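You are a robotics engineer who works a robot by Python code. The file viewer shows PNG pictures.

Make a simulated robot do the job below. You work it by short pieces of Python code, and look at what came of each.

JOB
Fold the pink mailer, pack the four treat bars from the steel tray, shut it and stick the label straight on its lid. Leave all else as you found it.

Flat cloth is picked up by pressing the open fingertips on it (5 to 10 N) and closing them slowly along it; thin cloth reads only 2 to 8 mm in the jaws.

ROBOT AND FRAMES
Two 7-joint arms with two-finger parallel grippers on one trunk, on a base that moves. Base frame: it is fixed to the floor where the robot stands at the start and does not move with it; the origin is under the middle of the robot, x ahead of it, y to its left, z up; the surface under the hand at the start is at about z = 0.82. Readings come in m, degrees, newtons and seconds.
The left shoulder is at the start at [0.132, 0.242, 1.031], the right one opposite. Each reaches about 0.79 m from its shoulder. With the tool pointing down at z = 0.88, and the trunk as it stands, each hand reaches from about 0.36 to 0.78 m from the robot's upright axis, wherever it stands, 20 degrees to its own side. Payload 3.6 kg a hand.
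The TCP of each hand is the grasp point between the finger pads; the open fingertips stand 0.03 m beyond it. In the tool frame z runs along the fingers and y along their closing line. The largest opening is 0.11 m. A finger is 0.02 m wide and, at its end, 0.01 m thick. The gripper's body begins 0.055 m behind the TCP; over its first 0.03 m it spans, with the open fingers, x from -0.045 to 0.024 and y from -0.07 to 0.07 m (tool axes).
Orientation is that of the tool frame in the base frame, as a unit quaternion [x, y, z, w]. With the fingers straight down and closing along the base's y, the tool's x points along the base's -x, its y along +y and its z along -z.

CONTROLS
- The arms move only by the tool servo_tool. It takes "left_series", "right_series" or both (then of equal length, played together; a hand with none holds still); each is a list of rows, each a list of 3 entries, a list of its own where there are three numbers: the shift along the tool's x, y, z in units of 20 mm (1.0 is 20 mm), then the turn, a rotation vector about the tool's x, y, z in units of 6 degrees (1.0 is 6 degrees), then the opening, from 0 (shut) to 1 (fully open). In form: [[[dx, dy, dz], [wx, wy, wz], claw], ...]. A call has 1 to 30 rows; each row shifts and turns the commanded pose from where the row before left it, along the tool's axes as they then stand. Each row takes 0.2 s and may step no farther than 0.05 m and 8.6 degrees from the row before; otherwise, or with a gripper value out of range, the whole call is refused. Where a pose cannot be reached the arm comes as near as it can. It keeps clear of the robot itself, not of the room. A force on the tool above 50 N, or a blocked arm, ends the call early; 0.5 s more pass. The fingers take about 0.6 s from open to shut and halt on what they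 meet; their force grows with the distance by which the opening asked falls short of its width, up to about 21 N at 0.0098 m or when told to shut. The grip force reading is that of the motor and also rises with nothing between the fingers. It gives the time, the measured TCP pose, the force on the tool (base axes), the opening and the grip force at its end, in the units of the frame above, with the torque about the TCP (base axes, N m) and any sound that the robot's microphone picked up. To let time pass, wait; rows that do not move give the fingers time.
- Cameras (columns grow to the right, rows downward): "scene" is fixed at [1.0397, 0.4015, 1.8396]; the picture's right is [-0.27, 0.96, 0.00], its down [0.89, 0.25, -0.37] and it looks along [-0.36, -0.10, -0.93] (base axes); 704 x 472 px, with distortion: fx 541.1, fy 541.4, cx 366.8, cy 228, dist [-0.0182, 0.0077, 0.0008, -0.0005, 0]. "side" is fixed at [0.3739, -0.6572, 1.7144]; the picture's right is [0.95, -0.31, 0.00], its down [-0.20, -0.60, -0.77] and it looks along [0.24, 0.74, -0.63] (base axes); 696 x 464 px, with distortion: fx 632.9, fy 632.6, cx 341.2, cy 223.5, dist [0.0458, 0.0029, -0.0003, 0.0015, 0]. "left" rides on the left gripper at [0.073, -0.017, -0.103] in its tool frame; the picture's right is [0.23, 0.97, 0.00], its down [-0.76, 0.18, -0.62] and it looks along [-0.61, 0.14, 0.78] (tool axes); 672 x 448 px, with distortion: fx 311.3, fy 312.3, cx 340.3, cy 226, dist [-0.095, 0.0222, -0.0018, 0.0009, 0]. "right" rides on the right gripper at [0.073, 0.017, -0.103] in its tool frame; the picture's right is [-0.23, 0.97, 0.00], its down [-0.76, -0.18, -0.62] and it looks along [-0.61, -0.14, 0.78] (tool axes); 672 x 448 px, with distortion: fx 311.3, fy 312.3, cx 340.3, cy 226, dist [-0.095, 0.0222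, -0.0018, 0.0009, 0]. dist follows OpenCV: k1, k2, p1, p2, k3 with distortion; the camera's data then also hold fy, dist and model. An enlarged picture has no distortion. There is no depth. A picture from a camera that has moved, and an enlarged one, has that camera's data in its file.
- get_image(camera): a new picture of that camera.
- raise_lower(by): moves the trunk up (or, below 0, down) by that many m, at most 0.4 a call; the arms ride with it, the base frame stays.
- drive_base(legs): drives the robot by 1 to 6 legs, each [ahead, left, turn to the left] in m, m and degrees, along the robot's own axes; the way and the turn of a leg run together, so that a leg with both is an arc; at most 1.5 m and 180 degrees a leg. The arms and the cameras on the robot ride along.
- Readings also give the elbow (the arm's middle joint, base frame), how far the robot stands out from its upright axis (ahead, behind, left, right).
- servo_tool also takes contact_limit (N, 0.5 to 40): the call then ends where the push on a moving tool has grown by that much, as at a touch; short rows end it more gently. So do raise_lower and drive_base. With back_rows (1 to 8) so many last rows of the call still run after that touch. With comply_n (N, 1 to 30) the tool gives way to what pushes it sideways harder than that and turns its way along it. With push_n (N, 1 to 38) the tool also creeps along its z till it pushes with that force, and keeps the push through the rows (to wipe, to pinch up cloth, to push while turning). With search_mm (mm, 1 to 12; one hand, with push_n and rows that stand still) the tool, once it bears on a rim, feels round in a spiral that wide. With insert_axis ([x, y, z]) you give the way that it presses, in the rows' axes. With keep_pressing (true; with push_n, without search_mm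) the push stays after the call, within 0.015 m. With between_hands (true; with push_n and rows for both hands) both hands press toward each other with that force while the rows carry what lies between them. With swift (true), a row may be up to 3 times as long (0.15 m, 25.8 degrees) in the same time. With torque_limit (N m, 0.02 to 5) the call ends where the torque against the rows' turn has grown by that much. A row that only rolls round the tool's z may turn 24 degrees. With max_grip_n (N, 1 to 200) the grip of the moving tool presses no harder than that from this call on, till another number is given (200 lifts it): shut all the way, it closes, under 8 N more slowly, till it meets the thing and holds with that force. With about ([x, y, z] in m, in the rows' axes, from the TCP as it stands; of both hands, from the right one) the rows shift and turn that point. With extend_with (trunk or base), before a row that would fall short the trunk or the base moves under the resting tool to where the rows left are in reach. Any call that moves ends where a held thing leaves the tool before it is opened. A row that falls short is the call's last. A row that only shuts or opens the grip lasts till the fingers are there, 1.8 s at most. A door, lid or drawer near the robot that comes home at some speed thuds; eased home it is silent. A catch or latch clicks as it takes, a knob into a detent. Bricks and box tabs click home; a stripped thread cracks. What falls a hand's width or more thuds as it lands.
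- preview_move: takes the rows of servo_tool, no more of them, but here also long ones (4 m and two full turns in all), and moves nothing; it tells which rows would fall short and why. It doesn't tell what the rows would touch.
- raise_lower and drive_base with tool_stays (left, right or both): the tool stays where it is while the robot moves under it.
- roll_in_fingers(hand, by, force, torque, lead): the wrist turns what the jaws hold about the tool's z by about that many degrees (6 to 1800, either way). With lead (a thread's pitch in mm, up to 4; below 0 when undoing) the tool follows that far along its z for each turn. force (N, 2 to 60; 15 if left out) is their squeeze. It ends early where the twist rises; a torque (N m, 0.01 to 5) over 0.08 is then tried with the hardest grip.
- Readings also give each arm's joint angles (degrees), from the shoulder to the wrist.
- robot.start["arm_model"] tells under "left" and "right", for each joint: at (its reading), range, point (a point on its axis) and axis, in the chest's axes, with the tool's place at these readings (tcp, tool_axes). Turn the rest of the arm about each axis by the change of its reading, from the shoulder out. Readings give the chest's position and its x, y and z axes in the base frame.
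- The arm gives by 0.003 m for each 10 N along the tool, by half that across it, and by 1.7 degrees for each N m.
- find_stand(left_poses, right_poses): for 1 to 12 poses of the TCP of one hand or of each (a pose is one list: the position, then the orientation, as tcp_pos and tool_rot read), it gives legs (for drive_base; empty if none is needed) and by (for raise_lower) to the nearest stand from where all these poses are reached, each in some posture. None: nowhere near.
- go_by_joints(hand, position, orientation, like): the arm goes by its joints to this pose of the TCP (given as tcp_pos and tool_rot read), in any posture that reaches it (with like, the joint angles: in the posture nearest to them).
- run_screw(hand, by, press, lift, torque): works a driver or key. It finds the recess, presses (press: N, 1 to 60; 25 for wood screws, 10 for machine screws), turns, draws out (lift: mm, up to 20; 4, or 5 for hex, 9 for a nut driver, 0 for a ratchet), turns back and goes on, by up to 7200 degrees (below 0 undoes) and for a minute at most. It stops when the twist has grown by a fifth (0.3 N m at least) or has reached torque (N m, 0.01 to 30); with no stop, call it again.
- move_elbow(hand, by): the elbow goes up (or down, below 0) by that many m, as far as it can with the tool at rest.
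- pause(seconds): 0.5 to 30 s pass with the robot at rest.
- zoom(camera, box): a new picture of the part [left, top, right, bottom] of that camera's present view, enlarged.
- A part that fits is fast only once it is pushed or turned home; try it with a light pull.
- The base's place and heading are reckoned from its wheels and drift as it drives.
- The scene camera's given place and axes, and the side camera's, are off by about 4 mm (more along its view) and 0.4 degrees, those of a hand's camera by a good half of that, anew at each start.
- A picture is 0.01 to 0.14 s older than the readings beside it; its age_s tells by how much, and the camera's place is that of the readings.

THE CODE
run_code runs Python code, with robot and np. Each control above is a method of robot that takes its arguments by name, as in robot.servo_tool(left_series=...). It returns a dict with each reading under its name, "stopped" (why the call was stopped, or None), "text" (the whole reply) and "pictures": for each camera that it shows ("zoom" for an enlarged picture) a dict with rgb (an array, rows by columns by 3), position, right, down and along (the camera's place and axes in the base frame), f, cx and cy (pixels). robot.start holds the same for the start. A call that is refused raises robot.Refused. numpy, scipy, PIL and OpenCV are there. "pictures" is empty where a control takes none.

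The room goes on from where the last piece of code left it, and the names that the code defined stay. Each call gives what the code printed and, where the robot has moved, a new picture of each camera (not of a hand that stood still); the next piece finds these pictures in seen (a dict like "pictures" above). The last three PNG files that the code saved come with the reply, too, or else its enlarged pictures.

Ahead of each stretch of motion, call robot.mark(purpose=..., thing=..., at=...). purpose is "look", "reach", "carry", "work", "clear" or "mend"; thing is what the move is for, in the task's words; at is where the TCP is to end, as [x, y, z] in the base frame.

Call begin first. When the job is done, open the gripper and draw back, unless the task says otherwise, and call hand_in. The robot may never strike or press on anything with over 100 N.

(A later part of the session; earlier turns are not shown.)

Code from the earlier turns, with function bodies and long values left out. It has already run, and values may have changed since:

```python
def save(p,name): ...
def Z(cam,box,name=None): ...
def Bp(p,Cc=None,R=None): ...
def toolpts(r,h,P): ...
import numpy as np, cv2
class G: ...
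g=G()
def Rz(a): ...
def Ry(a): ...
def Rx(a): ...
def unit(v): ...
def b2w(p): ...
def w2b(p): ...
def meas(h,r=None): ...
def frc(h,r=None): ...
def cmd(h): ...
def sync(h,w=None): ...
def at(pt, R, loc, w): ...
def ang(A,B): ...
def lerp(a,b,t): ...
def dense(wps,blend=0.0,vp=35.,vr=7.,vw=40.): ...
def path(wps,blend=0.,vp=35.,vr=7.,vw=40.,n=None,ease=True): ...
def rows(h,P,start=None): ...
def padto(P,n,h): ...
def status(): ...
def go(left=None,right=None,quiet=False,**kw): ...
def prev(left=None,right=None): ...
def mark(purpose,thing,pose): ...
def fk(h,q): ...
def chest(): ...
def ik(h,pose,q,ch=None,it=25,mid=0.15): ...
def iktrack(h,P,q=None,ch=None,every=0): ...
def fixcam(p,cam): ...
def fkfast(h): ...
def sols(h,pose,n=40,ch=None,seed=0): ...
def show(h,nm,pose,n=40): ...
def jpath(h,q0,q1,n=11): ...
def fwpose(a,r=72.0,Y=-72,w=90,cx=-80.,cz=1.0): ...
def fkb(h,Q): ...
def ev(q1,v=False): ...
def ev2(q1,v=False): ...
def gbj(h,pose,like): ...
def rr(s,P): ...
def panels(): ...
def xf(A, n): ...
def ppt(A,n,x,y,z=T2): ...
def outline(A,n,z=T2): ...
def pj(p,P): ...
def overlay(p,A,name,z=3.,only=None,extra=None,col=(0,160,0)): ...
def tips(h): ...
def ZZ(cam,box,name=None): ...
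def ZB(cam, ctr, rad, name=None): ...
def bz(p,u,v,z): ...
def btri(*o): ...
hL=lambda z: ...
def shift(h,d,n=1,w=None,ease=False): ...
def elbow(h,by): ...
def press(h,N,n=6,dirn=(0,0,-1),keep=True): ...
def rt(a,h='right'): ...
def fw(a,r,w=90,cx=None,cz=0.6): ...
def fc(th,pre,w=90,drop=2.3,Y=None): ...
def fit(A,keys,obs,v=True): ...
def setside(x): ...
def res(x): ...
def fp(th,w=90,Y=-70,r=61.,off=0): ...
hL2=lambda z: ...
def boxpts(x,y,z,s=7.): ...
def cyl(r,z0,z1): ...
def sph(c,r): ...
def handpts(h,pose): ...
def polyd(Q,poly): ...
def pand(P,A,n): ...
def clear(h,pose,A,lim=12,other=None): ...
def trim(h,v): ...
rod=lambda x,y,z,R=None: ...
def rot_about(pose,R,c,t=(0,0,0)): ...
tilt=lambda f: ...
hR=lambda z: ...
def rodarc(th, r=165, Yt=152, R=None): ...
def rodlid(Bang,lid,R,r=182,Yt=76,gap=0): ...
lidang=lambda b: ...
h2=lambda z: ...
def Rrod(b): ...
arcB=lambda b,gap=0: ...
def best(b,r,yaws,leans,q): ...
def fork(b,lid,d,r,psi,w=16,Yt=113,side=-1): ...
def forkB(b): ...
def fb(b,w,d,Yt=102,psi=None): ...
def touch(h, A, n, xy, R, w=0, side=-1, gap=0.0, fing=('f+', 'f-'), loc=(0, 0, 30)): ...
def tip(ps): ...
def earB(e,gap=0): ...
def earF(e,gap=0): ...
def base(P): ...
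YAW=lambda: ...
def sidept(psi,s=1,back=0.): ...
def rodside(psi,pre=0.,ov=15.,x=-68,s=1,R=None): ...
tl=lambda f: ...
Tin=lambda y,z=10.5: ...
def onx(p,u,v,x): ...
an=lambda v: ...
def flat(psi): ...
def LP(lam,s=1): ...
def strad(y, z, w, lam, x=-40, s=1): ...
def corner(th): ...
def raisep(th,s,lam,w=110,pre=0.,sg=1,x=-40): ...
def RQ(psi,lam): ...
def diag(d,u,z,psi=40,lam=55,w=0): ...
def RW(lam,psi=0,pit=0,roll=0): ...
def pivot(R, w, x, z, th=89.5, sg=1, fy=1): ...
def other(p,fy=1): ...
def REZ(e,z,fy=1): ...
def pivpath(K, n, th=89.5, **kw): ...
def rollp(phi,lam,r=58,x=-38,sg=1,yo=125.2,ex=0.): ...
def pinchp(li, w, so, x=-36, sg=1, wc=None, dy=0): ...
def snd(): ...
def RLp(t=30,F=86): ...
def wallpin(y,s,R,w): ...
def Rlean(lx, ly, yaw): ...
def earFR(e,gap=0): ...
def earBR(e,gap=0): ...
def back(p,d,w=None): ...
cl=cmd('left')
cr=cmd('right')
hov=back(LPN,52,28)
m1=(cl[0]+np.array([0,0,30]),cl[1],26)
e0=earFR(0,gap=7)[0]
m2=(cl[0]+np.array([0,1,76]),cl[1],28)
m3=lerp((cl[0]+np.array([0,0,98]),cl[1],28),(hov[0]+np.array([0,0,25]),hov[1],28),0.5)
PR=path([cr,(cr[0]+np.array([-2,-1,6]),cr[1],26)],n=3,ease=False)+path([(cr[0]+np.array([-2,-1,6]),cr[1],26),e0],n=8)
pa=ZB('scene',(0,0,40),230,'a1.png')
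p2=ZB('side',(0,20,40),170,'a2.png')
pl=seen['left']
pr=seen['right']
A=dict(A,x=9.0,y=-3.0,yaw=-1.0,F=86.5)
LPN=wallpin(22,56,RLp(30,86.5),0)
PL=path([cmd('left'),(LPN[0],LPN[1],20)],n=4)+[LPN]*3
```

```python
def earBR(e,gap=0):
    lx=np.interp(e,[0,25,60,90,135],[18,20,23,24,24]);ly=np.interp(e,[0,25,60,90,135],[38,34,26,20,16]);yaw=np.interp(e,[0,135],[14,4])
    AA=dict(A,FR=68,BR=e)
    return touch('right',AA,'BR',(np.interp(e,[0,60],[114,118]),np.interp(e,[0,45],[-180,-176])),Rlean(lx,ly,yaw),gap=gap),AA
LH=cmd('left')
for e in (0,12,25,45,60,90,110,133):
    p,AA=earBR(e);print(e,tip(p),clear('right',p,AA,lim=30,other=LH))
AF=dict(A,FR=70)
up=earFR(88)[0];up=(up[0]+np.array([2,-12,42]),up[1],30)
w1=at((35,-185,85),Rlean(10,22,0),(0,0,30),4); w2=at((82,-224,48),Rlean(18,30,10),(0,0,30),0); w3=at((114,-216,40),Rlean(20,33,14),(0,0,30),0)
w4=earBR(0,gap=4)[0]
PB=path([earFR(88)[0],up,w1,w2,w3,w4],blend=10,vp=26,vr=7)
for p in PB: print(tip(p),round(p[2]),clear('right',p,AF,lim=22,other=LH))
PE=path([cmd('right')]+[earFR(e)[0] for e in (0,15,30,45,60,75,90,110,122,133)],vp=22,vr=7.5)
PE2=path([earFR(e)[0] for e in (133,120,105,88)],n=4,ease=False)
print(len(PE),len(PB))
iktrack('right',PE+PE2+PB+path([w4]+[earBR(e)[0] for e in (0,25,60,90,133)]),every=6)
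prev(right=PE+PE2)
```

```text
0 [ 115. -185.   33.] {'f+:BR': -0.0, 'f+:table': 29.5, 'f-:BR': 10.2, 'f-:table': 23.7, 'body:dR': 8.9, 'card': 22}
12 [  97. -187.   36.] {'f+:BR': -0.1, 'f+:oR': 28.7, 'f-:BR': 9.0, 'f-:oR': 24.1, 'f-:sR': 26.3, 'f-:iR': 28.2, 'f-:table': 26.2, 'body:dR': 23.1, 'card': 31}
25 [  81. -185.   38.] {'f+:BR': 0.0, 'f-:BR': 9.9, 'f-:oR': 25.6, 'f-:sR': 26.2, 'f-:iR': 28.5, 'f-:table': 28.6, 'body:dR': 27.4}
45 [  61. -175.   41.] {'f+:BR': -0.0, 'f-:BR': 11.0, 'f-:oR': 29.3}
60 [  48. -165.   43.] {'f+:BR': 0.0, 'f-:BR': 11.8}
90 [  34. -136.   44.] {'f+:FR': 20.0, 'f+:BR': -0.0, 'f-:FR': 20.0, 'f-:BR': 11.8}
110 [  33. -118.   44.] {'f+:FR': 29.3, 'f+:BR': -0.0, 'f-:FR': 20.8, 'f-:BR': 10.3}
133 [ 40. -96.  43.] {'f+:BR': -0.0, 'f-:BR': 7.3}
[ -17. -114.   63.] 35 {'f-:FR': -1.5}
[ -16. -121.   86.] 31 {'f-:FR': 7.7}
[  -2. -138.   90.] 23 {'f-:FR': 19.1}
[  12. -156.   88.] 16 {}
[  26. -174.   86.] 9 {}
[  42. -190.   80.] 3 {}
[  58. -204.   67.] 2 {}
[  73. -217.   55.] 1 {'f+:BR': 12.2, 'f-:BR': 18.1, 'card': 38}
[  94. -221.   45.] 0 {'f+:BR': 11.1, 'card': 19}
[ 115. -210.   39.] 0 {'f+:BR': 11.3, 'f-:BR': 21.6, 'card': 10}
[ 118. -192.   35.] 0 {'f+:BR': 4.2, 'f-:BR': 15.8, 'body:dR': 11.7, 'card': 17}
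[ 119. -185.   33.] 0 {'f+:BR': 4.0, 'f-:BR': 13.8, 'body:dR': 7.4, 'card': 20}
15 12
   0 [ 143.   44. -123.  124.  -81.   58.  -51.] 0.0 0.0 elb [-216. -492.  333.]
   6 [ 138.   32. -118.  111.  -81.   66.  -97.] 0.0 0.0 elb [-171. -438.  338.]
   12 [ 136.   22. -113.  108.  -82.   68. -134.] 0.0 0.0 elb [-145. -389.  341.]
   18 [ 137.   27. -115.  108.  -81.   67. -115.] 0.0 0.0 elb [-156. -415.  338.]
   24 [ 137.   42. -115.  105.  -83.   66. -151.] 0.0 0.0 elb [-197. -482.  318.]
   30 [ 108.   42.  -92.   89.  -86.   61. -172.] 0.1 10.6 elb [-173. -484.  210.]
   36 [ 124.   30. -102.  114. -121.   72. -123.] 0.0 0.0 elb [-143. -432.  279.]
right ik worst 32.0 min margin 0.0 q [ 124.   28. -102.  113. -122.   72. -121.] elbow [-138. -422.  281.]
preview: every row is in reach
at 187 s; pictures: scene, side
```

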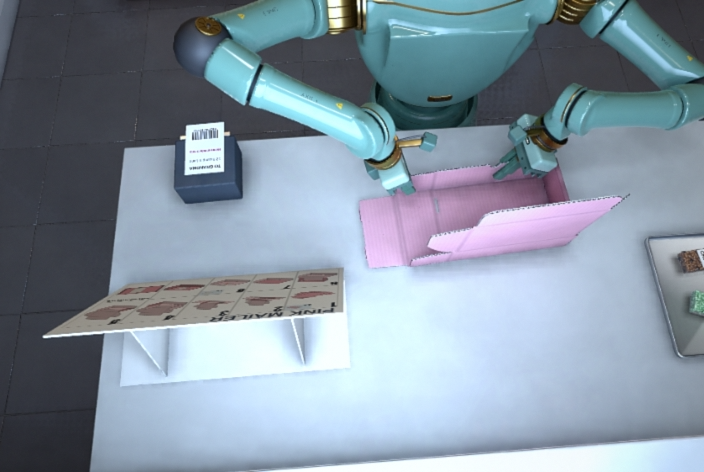

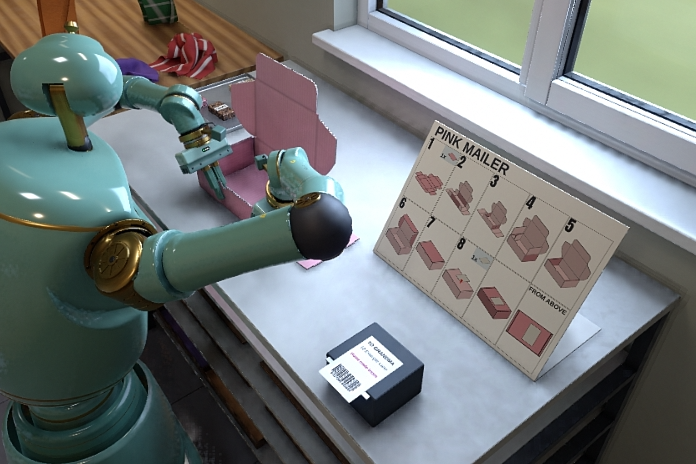

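```python
import itertools
def mkB(lx,ly,yaw):
    def f(e,gap=0):
        AA=dict(A,FR=68,BR=e)
        R=Rlean(np.interp(e,[0,90],[lx,max(lx,22)]),np.interp(e,[0,30,135],[ly,ly,18]),np.interp(e,[0,30,135],[yaw,yaw,yaw*0.5]))
        return touch('right',AA,'BR',(np.interp(e,[0,60],[114,118]),np.interp(e,[0,45],[-180,-176])),R,gap=gap),AA
    return f
res=[]
for lx,ly,yaw in itertools.product((18,26,32),(24,30,36),(-20,-45,-70)):
    f=mkB(lx,ly,yaw);m={}
    p0=f(0,4)[0];ps=[((p0[0]+np.array([-4,-30,4]),p0[1],0),AF),(p0,AF)]+[f(e) for e in (20,45,70,133)]
    for p,AA in ps:
        for k,v in clear('right',p,AA,lim=40,other=LH).items():
            if k[0]=='f' and k.split(':')[1] not in ('dR','lid'): continue
            kk=k.split(':')[-1];m[kk]=min(m.get(kk,99),v)
    res.append((min(m.values()) if m else 40,lx,ly,yaw,m))
res.sort(key=lambda r:-r[0])
for r in res[:10]: print(r)
```

```text
(14.6, 18, 36, -45, {'card': 16, 'dR': 14.6, 'FR': 24.8})
(12.2, 26, 36, -45, {'dR': 12.2, 'card': 22, 'FR': 20.5})
(12.1, 26, 36, -70, {'dR': 12.1, 'card': 18, 'FR': 15.1, 'other': 39})
(11.8, 26, 30, -70, {'dR': 11.8, 'card': 28, 'FR': 15.1, 'other': 39})
(10.2, 26, 36, -20, {'dR': 10.2, 'card': 18, 'FR': 26.7})
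(10.1, 32, 36, -20, {'dR': 10.1, 'card': 19, 'FR': 19.8, 'F': 34.7})
(9.3, 32, 30, -70, {'dR': 17.9, 'card': 32, 'BR': 38.7, 'FR': 9.3})
(9.2, 32, 36, -70, {'dR': 19.9, 'card': 22, 'FR': 9.2})
(8.9, 18, 30, -45, {'dR': 8.9, 'card': 25, 'FR': 24.8})
(8.2, 18, 36, -20, {'dR': 8.2, 'card': 15, 'FR': 30.9})
at 187 s; pictures: none, as the robot has not moved
```

```python
def earFR(e,gap=0):
    yaw=np.interp(e,[0,30,90,135],[-82,-66,-32,-10]);ly=np.interp(e,[0,60,135],[22,19,18]);lx=np.interp(e,[0,135],[3,3])
    w=np.interp(e,[0,60,135],[26,36,46]);AA=dict(A,FR=e)
    return touch('right',AA,'FR',(-120,-172),Rlean(lx,ly,yaw),w=w,gap=gap,fing=('f-',),loc=(0,-w/2,30)),AA
earBR=mkB(26,33,-55)
for e in (0,60,110,133):
    p,AA=earFR(e);print(e,tip(p),clear('right',p,AA,lim=12,other=LH))
for e in (0,20,45,70,100,133):
    p,AA=earBR(e);print(e,tip(p),clear('right',p,AA,lim=22,other=LH))
a=earFR(80,gap=2)[0];up=(a[0]+np.array([0,-10,40]),a[1],30)
w1=at((30,-186,85),Rlean(14,24,-42),(0,0,30),4); w2=at((84,-224,48),Rlean(24,30,-52),(0,0,30),0)
w4=earBR(0,gap=4)[0];w3=(w4[0]+np.array([-2,-28,3]),w4[1],0)
PB=path([earFR(133)[0],earFR(118)[0],earFR(100)[0],a,up,w1,w2,w3,w4],blend=8,vp=26,vr=7)
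for p in PB: print(tip(p),round(p[2]),clear('right',p,AF,lim=15,other=LH))
PE=path([cmd('right')]+[earFR(e)[0] for e in (0,15,30,45,60,75,90,110,122,133)],vp=18,vr=7)
print(len(PE),len(PB))
iktrack('right',PE+PB+path([w4]+[earBR(e)[0] for e in (0,25,60,90,133)]),every=6)
```

```text
0 [ -65. -172.   43.] {'f-:FR': 0.0}
60 [ -19. -141.   48.] {'f-:FR': 0.0}
110 [-16. -93.  51.] {'f-:FR': 0.0}
133 [-27. -72.  51.] {'f-:FR': 0.0, 'other': 39}
0 [ 122. -185.   33.] {'f+:BR': 12.6, 'f-:BR': 0.0, 'body:dR': 18.5}
20 [  89. -186.   37.] {'f+:BR': 6.0, 'f-:BR': -0.1, 'body:dR': 14.5}
45 [  59. -173.   41.] {'f+:BR': 1.8, 'f-:BR': 0.0}
70 [  42. -156.   43.] {'f+:BR': -0.0, 'f-:BR': 4.5}
100 [  32. -128.   44.] {'f+:BR': 0.0, 'f-:FR': 10.0, 'f-:BR': 9.8}
133 [ 41. -95.  43.] {'f+:BR': -0.0, 'f-:BR': 10.1, 'body:FR': 18.1}
[-23. -79.  51.] 45 {'f-:FR': 10.1}
[-17. -91.  51.] 43 {'f-:FR': 2.6}
[ -14. -104.   51.] 41 {'f-:FR': -1.5}
[ -14. -117.   50.] 40 {'f-:FR': -1.4}
[ -14. -128.   67.] 35 {'f-:FR': -1.4}
[ -11. -138.   89.] 28 {'f-:FR': 13.9}
[   6. -157.   88.] 18 {}
[  23. -177.   86.] 8 {}
[  41. -193.   78.] 3 {}
[  59. -206.   65.] 2 {}
[  78. -219.   52.] 0 {'f+:BR': 12.1}
[ 100. -219.   43.] 0 {'f+:BR': 12.2, 'f-:BR': 12.4, 'card': 37}
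[ 123. -210.   35.] 0 {'card': 29}
[ 125. -193.   33.] 0 {'f-:BR': 7.4}
[ 126. -185.   32.] 0 {'f-:BR': 2.8}
13 15
   0 [ 143.   44. -123.  125.  -81.   58.  -50.] 0.0 0.0 elb [-218. -493.  332.]
   6 [ 138.   32. -117.  111.  -81.   63.  -90.] 0.0 0.0 elb [-171. -440.  335.]
   12 [ 136.   23. -113.  110.  -83.   63. -114.] 0.0 0.0 elb [-148. -396.  340.]
   18 [ 141.   34. -115.  109.  -78.   69.  -99.] 0.0 0.0 elb [-183. -446.  349.]
   24 [ 129.   46. -117.  101.  -83.   46.  -93.] 0.0 0.0 elb [-202. -502.  280.]
   30 [ 134.   43. -121.  113.  -97.   40.  -73.] 0.0 0.0 elb [-197. -489.  303.]
   36 [ 140.   23. -122.  115. -110.   50.  -77.] 0.0 0.0 elb [-156. -398.  353.]
right ik worst 0.0 min margin 19.1 q [ 140.   23. -122.  115. -110.   50.  -77.] elbow [-156. -398.  353.]
at 187 s; pictures: none, as the robot has not moved
```

```python
mark('work','right front ear of the mailer',PE[-1])
go(right=PE)
pa=ZB('scene',(0,-110,40),170,'a1.png')
mark('reach','right back ear of the mailer',PB[-1])
go(right=PB)
pb=ZB('scene',(20,-130,40),170,'a2.png'); p2=ZB('side',(40,-150,60),170,'a3.png')
```

```text
left tcp [-75.2  21.1  56.3] err [-1.1  0.6 -1.1] rot err [ 0.9 -0.4 -0.1] F,T [-1.4 -0.9 18.2] [0.1  0.02 0.02] w 0.0025 21.4 q [93.6, 47.2, -71.3, 133.5, -120.1, 87.1, -27.7] elb [-114.  397.  163.]
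right tcp [-27.8 -80.4  78.7] err [ 0.4  0.8 -1.1] rot err [-0.   0.3 -0.6] F,T [-0.6 -0.8  0.9] [-0.03  0.    0.01] w 0.046 0.2 q [136.8, 22.5, -114.0, 109.6, -81.8, 61.9, -113.0] elb [-146. -394.  345.]
t 190.6 stopped None chest [-402.  -32.  218.] ["right joints allow a turn about the tool's z of: [320.0, -60.0]"]
left tcp [-75.2  21.1  56.3] err [-1.1  0.6 -1.1] rot err [ 0.8 -0.5 -0.1] F,T [-0.9 -1.3 22.1] [0.2  0.02 0.01] w 0.0025 21.2 q [93.5, 47.2, -71.3, 133.5, -120.1, 87.0, -27.7] elb [-117.  396.  164.]
right tcp [ 112.  -200.2   55.1] err [-1.9 -0.2 -0.7] rot err [-0.1  0.2 -0.1] F,T [ 0.3 -0.5  0.7] [-0.01  0.05  0.  ] w 0.0002 16.5 q [125.9, 39.8, -116.8, 96.3, -82.0, 40.9, -87.1] elb [-172. -476.  274.]
t 194.1 stopped None chest [-402.  -32.  218.] ["right joints allow a turn about the tool's z of: [290.0, -80.0]"]
at 194 s; pictures: scene, right, side, a1.png, a2.png, a3.png
```

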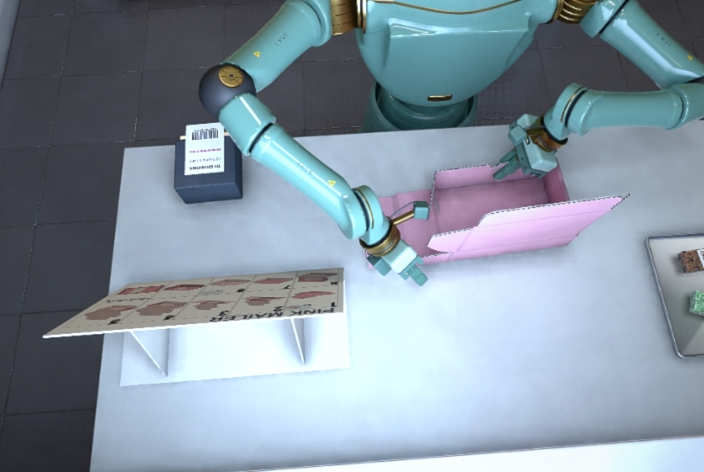

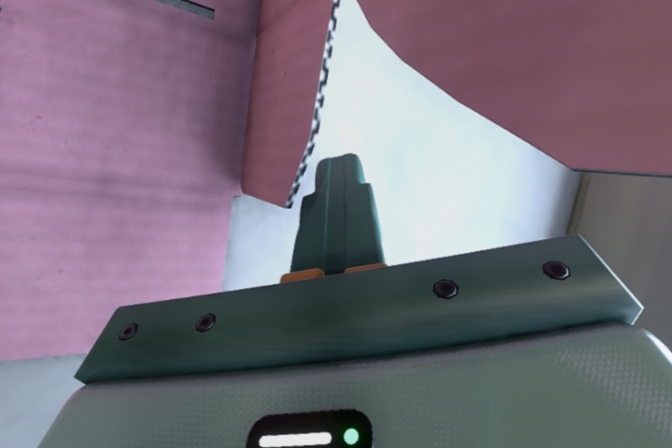

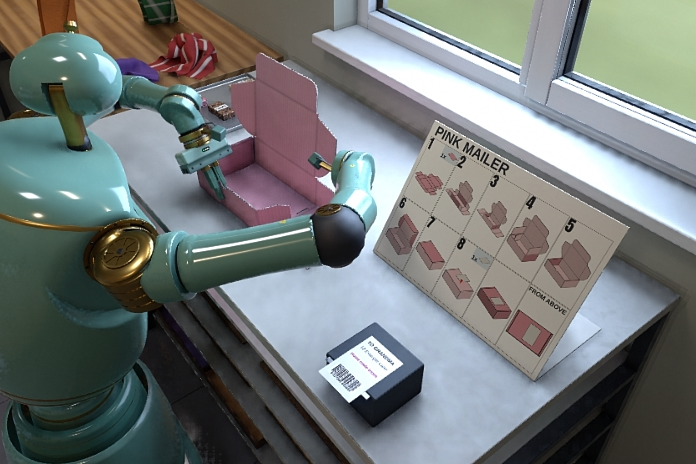

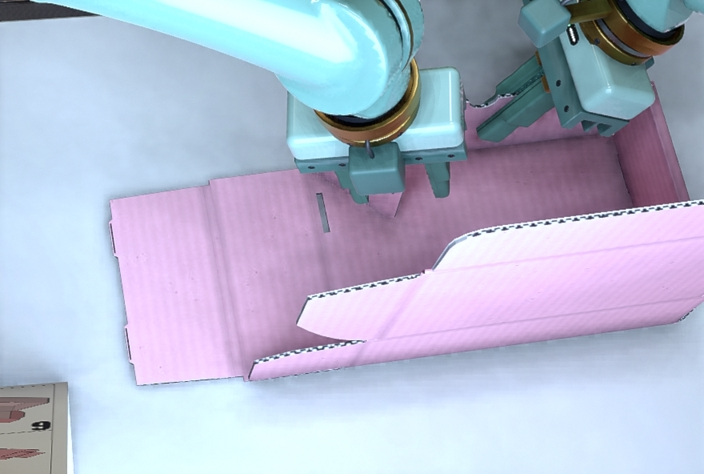

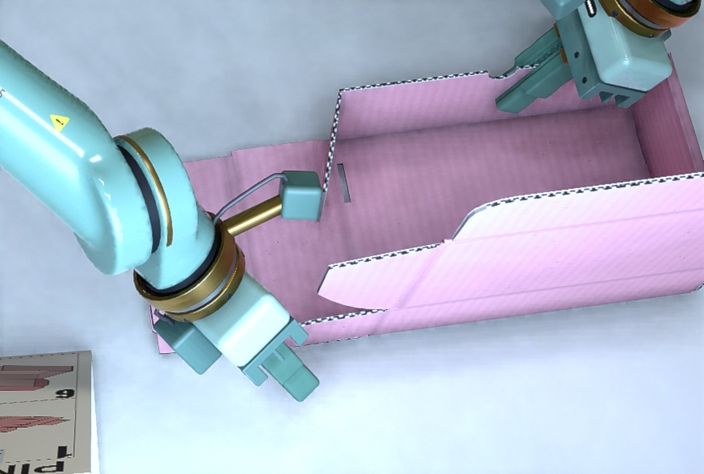

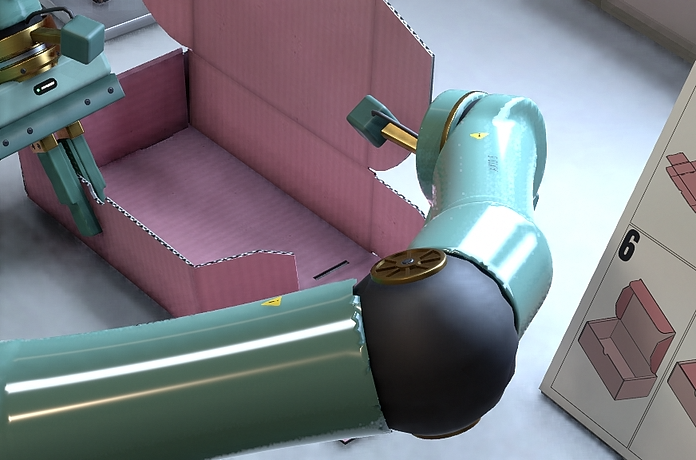

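```python
trim('right',(-1.0,0,-0.5))
XR=-10
def rodR(y,z,lam=25,w=0,x=XR):
    # back corner of the inner finger's tip at base (x,-y,z)
    return at(base((x,-y,z)),LP(lam,-1),(0,w/2+10,30),w)
PE=path([cmd('right')]+[earBR(e)[0] for e in (0,12,25,40,55,70,85,100,112,123,133)],vp=16,vr=7)
AG=dict(A,FR=70,BR=70)
a=earBR(68,gap=3)[0]
m=lerp(a,rodR(290,14),0.55);m=(m[0]+np.array([0,0,12]),m[1],0)
PS=path([earBR(133)[0],earBR(115)[0],earBR(95)[0],earBR(80)[0],a,m,rodR(288,22),rodR(284,11)],blend=10,vp=28,vr=7.5)
print(len(PE),len(PS))
for p in PS: print(tip(p),clear('right',p,AG,lim=12,other=LH))
def upR(th,ov=15,pre=0,lam=25,w=0):
    a=np.radians(th);l=np.radians(lam);u=np.array([np.cos(a),np.sin(a)]);n=np.array([np.sin(a),-np.cos(a)])
    E=np.array([124,1.5])+150*u+1.5*n
    T=E-ov*(np.array([np.sin(l),np.cos(l)]) if th<90-lam else u)-pre*u
    return rodR(T[0],T[1],lam,w)
def overR(d,w,lam,r=60,th=90.5):
    a=np.radians(th+d);u=np.array([np.cos(a),np.sin(a)]);n=np.array([np.sin(a),-np.cos(a)]);l=np.radians(lam)
    H=np.array([124,1.5])+73*np.array([np.cos(np.radians(th)),np.sin(np.radians(th))])
    e=np.array([-np.cos(l),np.sin(l)])   # pad edge -> back corner
    C=H+r*u+1.5*n
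    back_=C if e@n<=0 else C+10*e
    return rodR(back_[0],back_[1],lam,w)
W=[rodR(268,11)]+[upR(t) for t in (15,30,45,60,75,90)]+[overR(d,w,l) for d,w,l in [(20,40,25),(45,62,24),(70,69,22),(90,70,20)]]+[rollp(f,l,x=XR,sg=-1) for f,l in [(15,11),(35,3),(55,-3)]]+[pinchp(9,42,58,x=XR,sg=-1),pinchp(1,11,58,x=XR,sg=-1)]
for p in W: print(tip(p),round(p[2]),{k:v for k,v in clear('right',p,dict(AG),lim=25,other=LH).items() if k[0]!='f' and k[-2:] not in('oR','iR','sR')})
iktrack('right',PE+PS+path([PS[-1]]+W),every=6)
```

```text
12 12
[  37. -104.   44.] {}
[  33. -124.   44.] {'f+:BR': 6.0, 'f-:FR': 10.9, 'f-:BR': -1.2}
[  35. -142.   44.] {'f+:BR': -1.4, 'f-:BR': -1.5}
[  42. -161.   43.] {'f+:BR': 4.6, 'f-:BR': 9.2}
[  36. -183.   41.] {}
[  29. -203.   39.] {}
[  21. -224.   38.] {}
[  14. -244.   34.] {}
[   6. -265.   28.] {}
[  -1. -286.   22.] {}
[  -6. -298.   14.] {'f-:table': 9.4}
[  -6. -296.    7.] {'f+:iR': 12.0, 'f+:table': 7.4, 'f-:table': 2.1}
[  -6. -280.    7.] 0 {}
[  -6. -275.   21.] 0 {}
[  -5. -260.   57.] 0 {}
[  -5. -237.   89.] 0 {}
[  -5. -206.  113.] 0 {}
[  -4. -172.  127.] 0 {}
[  -3. -137.  132.] 0 {}
[  -3. -134.  119.] 40 {}
[  -3. -122.  101.] 62 {}
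[  -3. -102.   83.] 69 {}
[ -3. -99.  64.] 70 {}
[ -3. -96.  55.] 66 {}
[  -3. -100.   39.] 56 {}
[  -3. -107.   27.] 43 {}
[  -3. -117.   14.] 42 {}
[  -3. -124.   16.] 11 {}
   0 [ 127.   41. -117.   98.  -83.   40.  -86.] 0.0 0.0 elb [-179. -480.  280.]
   6 [ 138.   39. -123.  119. -106.   42.  -70.] 0.0 0.0 elb [-190. -472.  326.]
   12 [ 139.   26. -122.  117. -111.   49.  -74.] 0.0 0.0 elb [-161. -414.  348.]
   18 [ 135.   52. -121.  113.  -83.   53. -124.] 0.0 0.0 elb [-231. -521.  293.]
   24 [ 128.   56. -117.  105.  -81.   73. -166.] 0.0 0.0 elb [-240. -534.  267.]
   30 [ 136.   38. -104.  103.  -77.   80. -148.] 0.0 0.0 elb [-185. -464.  328.]
   36 [ 135.   15. -115.   98.  -87.   81. -135.] 0.0 0.0 elb [-132. -356.  341.]
right ik worst 0.0 min margin 2.1 q [ 134.   16. -118.  100.  -90.   81. -134.] elbow [-131. -360.  336.]
at 194 s; pictures: none, as the robot has not moved
```

```python
def rodR(y,z,lam=25,w=0,x=XR,roll=0):
    R=LP(lam,-1)@Rz(roll)
    p=at(base((x,-y,z)),R,(0,w/2+10,30),w)
    return (p[0]-LP(lam,-1)[:,1]*10*abs(np.sin(np.radians(roll))),R,w)
def upR(th,ov=15,pre=0,lam=25,w=0):
    a=np.radians(th);l=np.radians(lam);u=np.array([np.cos(a),np.sin(a)]);n=np.array([np.sin(a),-np.cos(a)])
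    E=np.array([124,1.5])+150*u+1.5*n
    T=E-ov*(np.array([np.sin(l),np.cos(l)]) if th<90-lam else u)-pre*u
    return rodR(T[0],T[1],lam,w,roll=np.interp(th,[25,65],[18,0]))
end=rodR(282,12,roll=18)
m=lerp(a,rodR(288,14,roll=18),0.55);m=(m[0]+np.array([0,0,12]),m[1],0)
PS=path([earBR(133)[0],earBR(115)[0],earBR(95)[0],earBR(80)[0],a,m,rodR(286,23,roll=18),end],blend=10,vp=28,vr=7.5)
print(clear('right',end,AG,lim=12))
iktrack('right',PE+PS+path([end]+[upR(t) for t in (10,20,30,45,60,75,90)]),every=6)
mark('work','right back ear of the mailer',PE[-1])
go(right=PE)
pa=ZB('side',(20,-100,40),140,'a1.png')
mark('reach','right side wall of the mailer',PS[-1])
go(right=PS)
pb=ZB('scene',(0,-130,40),190,'a2.png')
```

```text
{'f+:iR': 11.5, 'f+:table': 6.0, 'f-:table': 0.9}
   0 [ 127.   41. -117.   98.  -83.   40.  -86.] 0.0 0.0 elb [-179. -480.  280.]
   6 [ 138.   39. -123.  119. -106.   42.  -70.] 0.0 0.0 elb [-190. -472.  326.]
   12 [ 139.   26. -122.  117. -111.   49.  -74.] 0.0 0.0 elb [-161. -414.  348.]
   18 [ 135.   53. -121.  112.  -82.   56. -121.] 0.0 0.0 elb [-235. -524.  293.]
   24 [ 135.   54. -119.  106.  -78.   74. -148.] 0.0 0.0 elb [-241. -530.  289.]
   30 [ 138.   36. -108.  103.  -74.   77. -148.] 0.0 0.0 elb [-185. -457.  340.]
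right ik worst 0.0 min margin 17.8 q [ 138.   36. -108.  103.  -74.   77. -148.] elbow [-185. -457.  340.]
left tcp [-75.2  21.1  56.3] err [-1.1  0.6 -1.1] rot err [ 0.8 -0.5 -0.1] F,T [-2.7 -0.6 18.8] [ 0.04 -0.03  0.03] w 0.0025 20.5 q [93.9, 47.2, -71.1, 133.7, -120.0, 87.3, -27.6] elb [-113.  397.  160.]
right tcp [  29.8 -104.7   69.3] err [ 1.6 -1.6  0.2] rot err [ 0.   0.1 -0. ] F,T [-0.8 -0.6  0. ] [ 0.02  0.02 -0.05] w 0.0002 16.3 q [142.5, 21.9, -124.5, 114.8, -107.8, 46.5, -75.7] elb [-157. -390.  362.]
t 196.9 stopped None chest [-400.  -32.  216.] ["right joints allow a turn about the tool's z of: [290.0, -100.0]"]
left tcp [-75.1  21.1  56.2] err [-1.1  0.7 -1.2] rot err [ 0.7 -0.6 -0. ] F,T [-2.5 -0.8 21.4] [0.06 0.05 0.02] w 0.0025 21.1 q [94.1, 47.3, -70.8, 133.9, -119.8, 87.4, -27.5] elb [-113.  395.  156.]
right tcp [  -8.2 -308.4   32.8] err [ 1.3  0.4 -1.1] rot err [0.1 0.4 0. ] F,T [ 0.  -0.2 -0.4] [-0.   -0.01  0.  ] w 0.0002 16.4 q [135.4, 56.5, -125.9, 105.4, -75.6, 70.6, -152.0] elb [-247. -536.  279.]
t 199.6 stopped None chest [-400.  -32.  214.] ["right joints allow a turn about the tool's z of: [330.0, -20.0]"]
at 200 s; pictures: scene, right, side, a1.png, a2.png
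```

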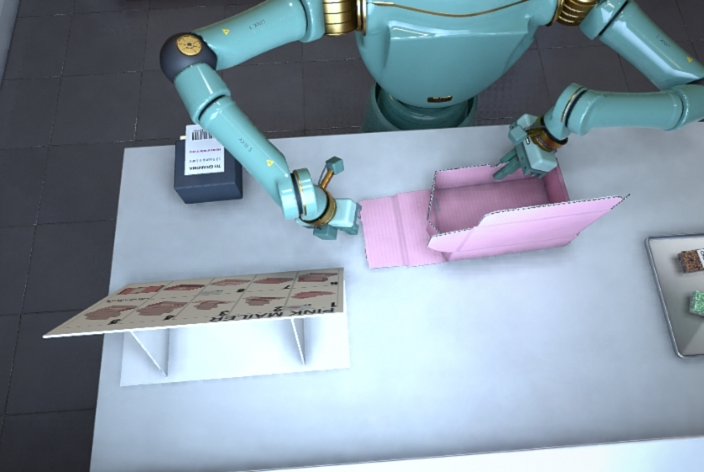

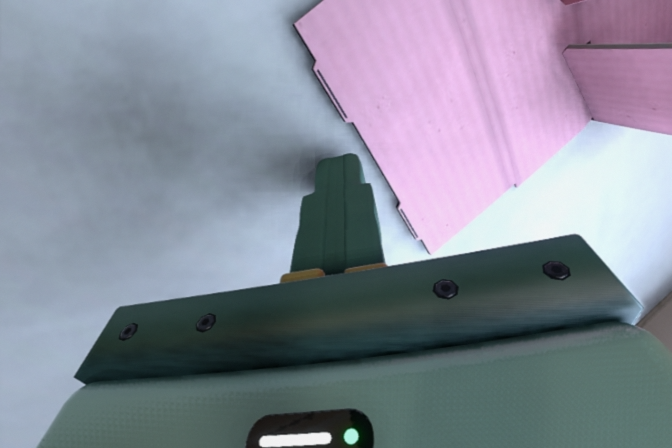

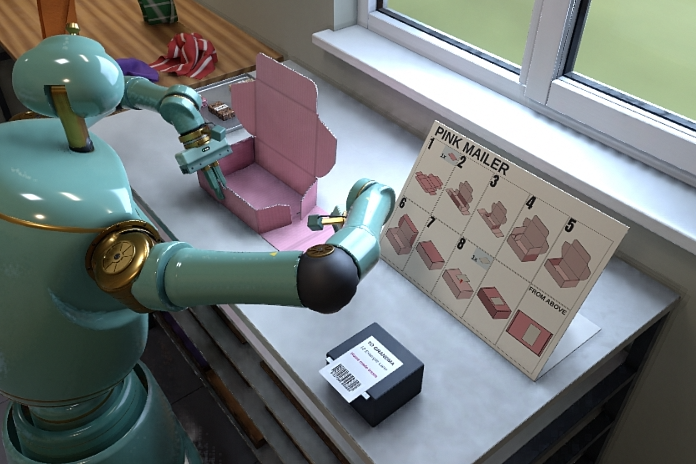

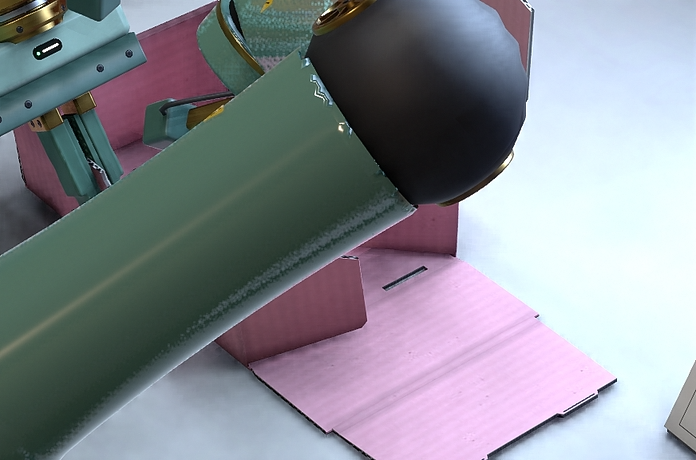

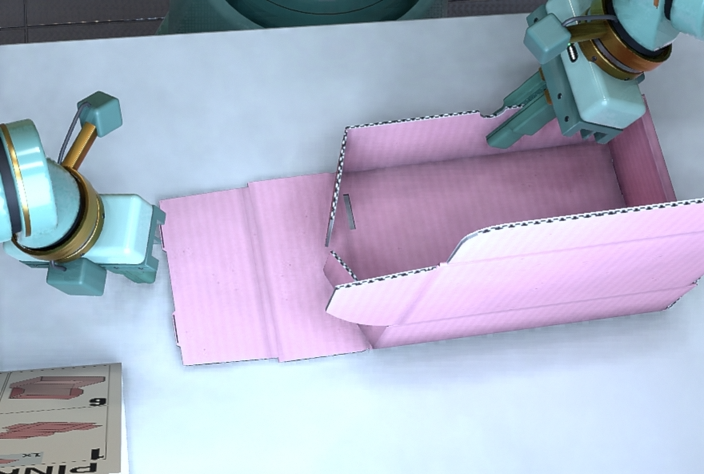

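```python
pr=seen['right']
obs=[(pr,294,25,'iR',(-73.3,-274,3)),(pr,430,253,'iR',(73.3,-274,3)),(pr,592,121,'base',(80,-124,2)),(pr,517,186,'oR',(80.5,-197,3)),
(pb,160,201,'iR',(-73.3,-274,3)),(pb,183,365,'iR',(73.3,-274,2)),(pb,371,349,'base',(80,-124,1.5)),(pb,248,184,'oR',(-80.5,-197,3)),(pb,327,245,'FR',(-135,-194.5,1.5)),(pb,331,252,'BR',(135,-194.5,1.5)),(pb,346,128,'F',(-152,-120,1.5)),(pb,327,311,'dR',(220.5,-176,1.5))]
A1=fit(AG,['x','y','yaw','FR','BR','F','B'],obs)
for o in obs[:4]: print(bz(o[0],o[1],o[2],3),ppt(A1,o[3],*o[4]).round(1))
print(tips('right'))
```

```text
{'x': 2.9, 'y': -3.3, 'yaw': -0.6, 'FR': 70.0, 'BR': 66.9, 'F': 95.5, 'B': 85.5} res mm [-0.5 -0.6  0.5 -0.4 -2.7 -0.5  1.7 -0.5 -1.3  1.2  1.1  1.7 -1.7 -0.1 -0.9 -1.2  1.8 -9.3  0.2  0.3  1.2  9.9 -0.5 -0. ]
[ -72.6 -276.5    3. ] [ -73.3 -276.5    3. ]
[  73.3 -278.7    3. ] [  73.3 -278.1    3. ]
[  83.  -126.7    3. ] [  81.6 -128.1    2. ]
[  80.4 -203.     3. ] [  81.3 -201.1    3. ]
[[ -17.5459 -292.6521    7.0423]
 [ -17.6111 -292.8233    6.9621]
 [   1.3614 -298.5684    4.3022]
 [   1.2962 -298.7396    4.2219]]
at 200 s; pictures: none, as the robot has not moved
```

```python
A=dict(A,x=5.0,y=-3.3,yaw=-0.9,FR=70,BR=67,F=88.5)
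m=meas('left'); lp0=(m[0].copy(),LPN[1],0)
g.cmd_backup=dict(g.cmd) if isinstance(g.cmd,dict) else None
c=cmd('left'); trim('left',(m[0]-c[0])+np.array([0.3,-1.5,-7.5]))
pvl=base((0,125.5,0))
tlL=lambda f:rot_about(lp0,YAW()@Rx(-3.6*f)@YAW().T,pvl,(0,0,1.5*min(1,3*f)))
PL=path([cmd('left'),tlL(0),tlL(1)],n=6)
mark('work','pink mailer',PL[-1])
go(left=PL)
pr=robot.get_image(camera='right')['pictures']['right'];save(pr,'a1.png');pb=ZB('scene',(0,-190,20),130,'a2.png')
```

```text
left tcp [-75.3  25.8  63.2] err [-0.2  1.  -0.8] rot err [ 0.9 -0.1  0.4] F,T [-0.7  0.6 -0.7] [ 0.15 -0.05  0.04] w 0.0025 20.3 q [92.1, 49.8, -68.0, 134.9, -117.2, 84.4, -27.7] elb [-122.  403.  153.]
right tcp [  -7.2 -310.7   34. ] err [ 2.2 -1.9  0.1] rot err [ 0.2  0.5 -0.2] F,T [-0.1 -0.  -0.3] [ 0.    0.01 -0.01] w 0.0002 16.8 q [135.6, 56.5, -125.8, 105.4, -75.7, 70.7, -151.9] elb [-247. -536.  279.]
t 201.0 stopped None chest [-398.  -33.  212.] ["left joints allow a turn about the tool's z of: [150.0, -240.0]"]
at 201 s; pictures: scene, left, side, a1.png, a2.png
```

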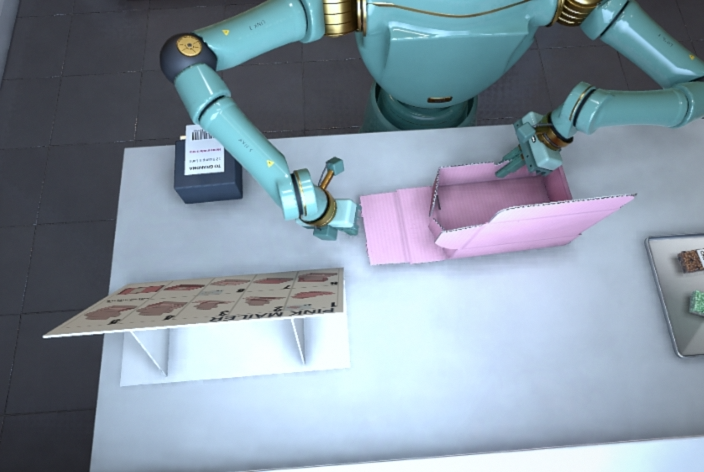

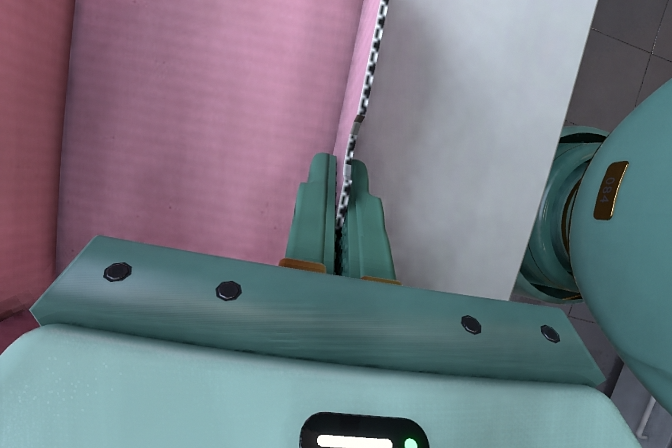

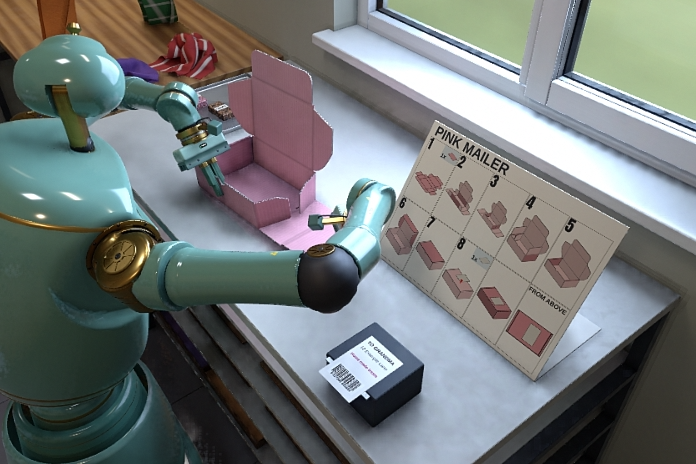

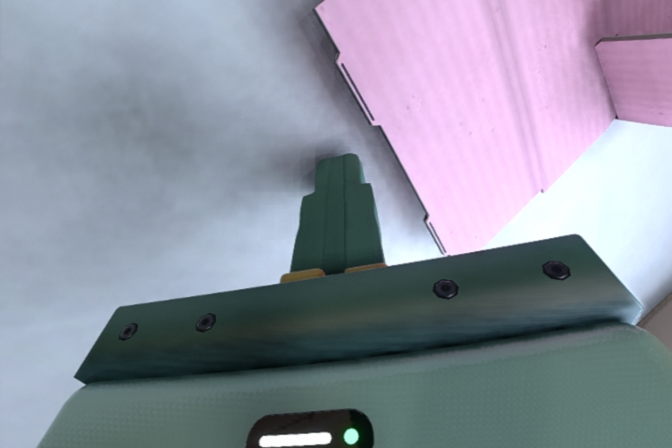

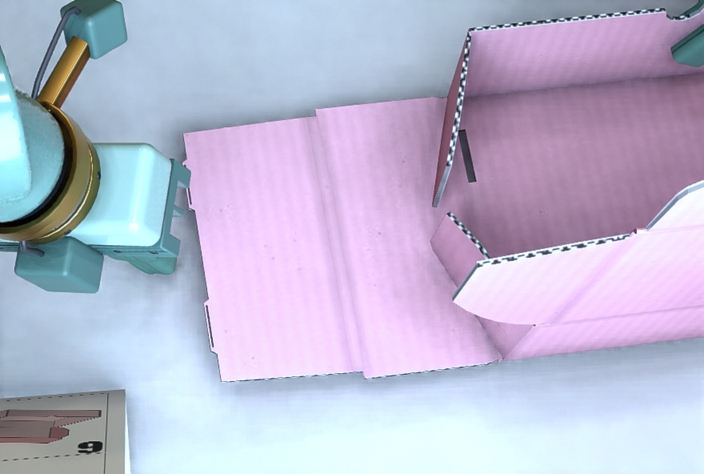

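```python
print(btri((pr,315,9),(pb,184,133)),btri((pr,543,191),(pb,365,378)),btri((pr,617,119),(pb,500,360)))
print(btri((pr,377,126),(pb,193,210)))
print(upR(9.5)[0], [ (t,(np.array([124,1.5])+150*np.array([np.cos(np.radians(t)),np.sin(np.radians(t))])).round(1)) for t in (6,8,10,12)])
```

```text
(array([ -70.9, -274.3,   33.8]), [0.0004, 0.0004]) (array([  81.9, -199.3,   22.4]), [0.0004, 0.0004]) (array([  82.4, -124.9,   20.4]), [0.0008, 0.0008])
(array([ -25.2, -276.1,   31.7]), [0.0001, 0.0001])
[ -12.6429 -293.0084   33.047 ] [(6, array([273.2,  17.2])), (8, array([272.5,  22.4])), (10, array([271.7,  27.5])), (12, array([270.7,  32.7]))]
at 201 s; pictures: none, as the robot has not moved
```

```python
trim('right',(1.5,-0.7,-0.5)); trim('left',(0,0.7,-0.5))
PR=path([cmd('right'),upR(10,pre=0.3)],n=3,ease=False)
PL=[cmd('left')]*3+path([cmd('left'),tlL(0)],n=4)
mark('work','right side wall of the mailer',PR[-1])
go(left=PL,right=PR,quiet=True)
press('left',20,n=5)
pr=seen['right'] if False else robot.get_image(camera='right')['pictures']['right'];pb=ZB('scene',(0,-190,20),130,'a2.png')
```

```text
left tcp [-73.2  23.6  58.1] err [1.9 2.4 1.9] rot err [ 0.7 -0.2  0.1] F,T [-1.2 -0.8 19.2] [-0.02  0.06 -0.05] w 0.0025 21.0 q [93.5, 47.6, -70.9, 133.7, -119.8, 87.1, -27.7] elb [-111.  396.  159.]
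right tcp [ -12.1 -291.9   34.3] err [0.5 0.6 0. ] rot err [ 0.2  0.3 -0.3] F,T [ 0.4 -0.8  0.5] [-0.04 -0.01  0.01] w 0.0002 16.9 q [132.0, 56.3, -121.2, 107.4, -78.9, 70.9, -147.4] elb [-244. -536.  274.]
t 204.4 stopped None chest [-401.  -33.  216.] ["left joints allow a turn about the tool's z of: [150.0, -230.0]"]
at 204 s; pictures: scene, right, left, side, a2.png
```

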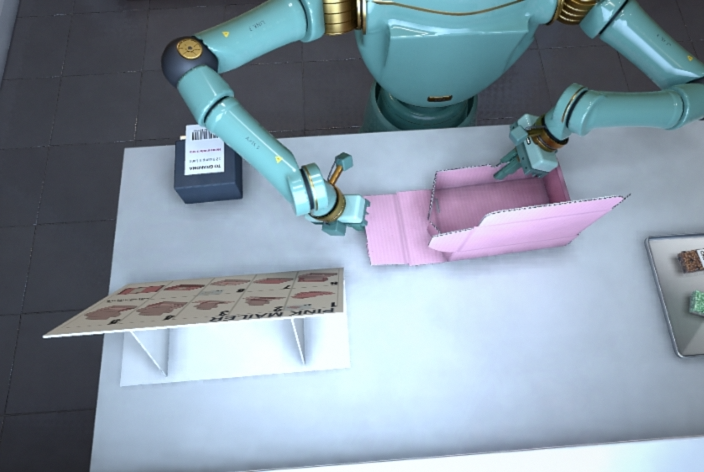

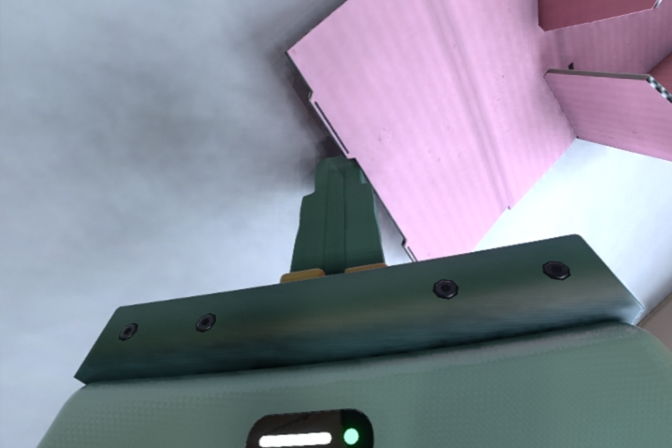

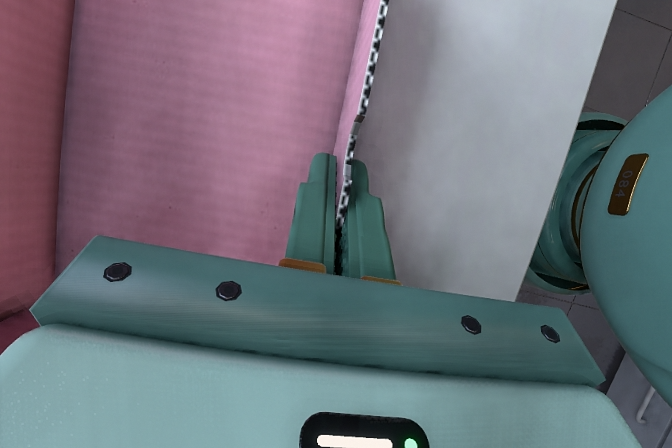

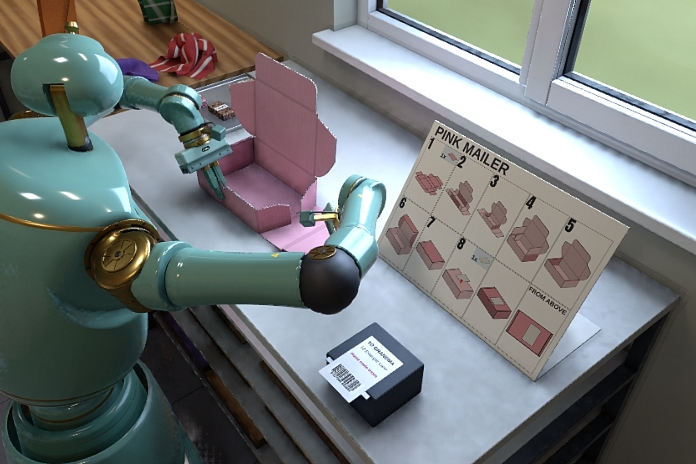

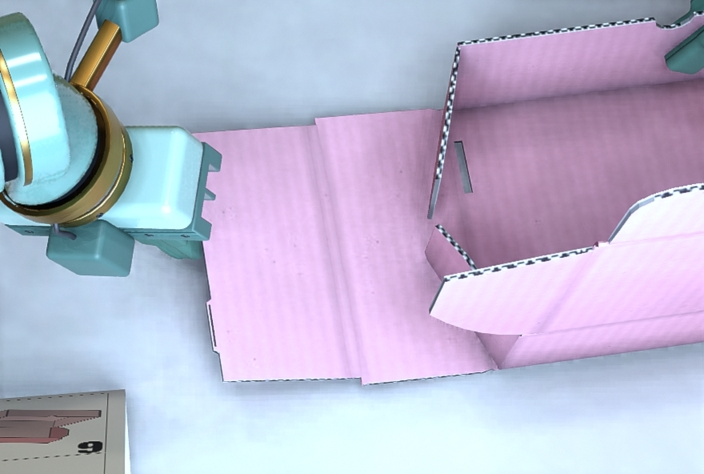

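```python
print(btri((pr,509,208),(pb,363,384)),btri((pr,577,138),(pb,497,369)),btri((pr,417,264),(pb,222,381)))
obs=[(pr,286,53,'iR',(-73.3,-274,3)),(pr,577,138,'base',(80,-124,2)),(pr,509,208,'oR',(80.5,-197,3)),(pr,354,159,'iR',(-26,-274,3)),
(pb,222,381,'iR',(73.3,-274,2)),(pb,497,369,'base',(80,-124,1.5)),(pb,315,119,'oR',(-80.5,-197,3)),(pb,363,384,'oR',(80.5,-197,2)),(pb,459,44,'F',(-152,-120,1.5)),(pb,430,313,'dR',(220.5,-176,1.5))]
A1=fit(dict(A,oR=8,sR=2),['x','y','yaw','oR','sR','F','B'],obs)
print(tips('right'))
```

```text
(array([  81.6, -200. ,    9.7]), [0.0003, 0.0003]) (array([  82.7, -124.7,    3.8]), [0.0001, 0.0001]) (array([  66.7, -273.7,    7.1]), [0.0011, 0.0011])
{'x': 3.2, 'y': -1.5, 'yaw': -0.5, 'oR': 5.1, 'sR': 7.3, 'F': 86.8, 'B': 85.8} res mm [-0.5 -1.1 -3.5  0.3  1.2 -0.9 -0.  -1.3  2.2  1.4 -1.7  0.4 -0.3  0.5  0.9  0.9 -0.7  0.2  0.6 -0.1]
[[ -21.4115 -276.0291    8.5447]
 [ -21.4773 -276.1999    8.4641]
 [  -2.5261 -282.0267    5.8293]
 [  -2.5919 -282.1975    5.7488]]
at 204 s; pictures: none, as the robot has not moved
```

```python
pz=Z('right',(480,0,672,150),'a1.png'); p2=ZB('side',(0,-150,25),75,'a2.png'); overlay(p2,A1,'a3.png')
```

```text
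at 204 s; pictures: a1.png, a2.png, a3.png
```

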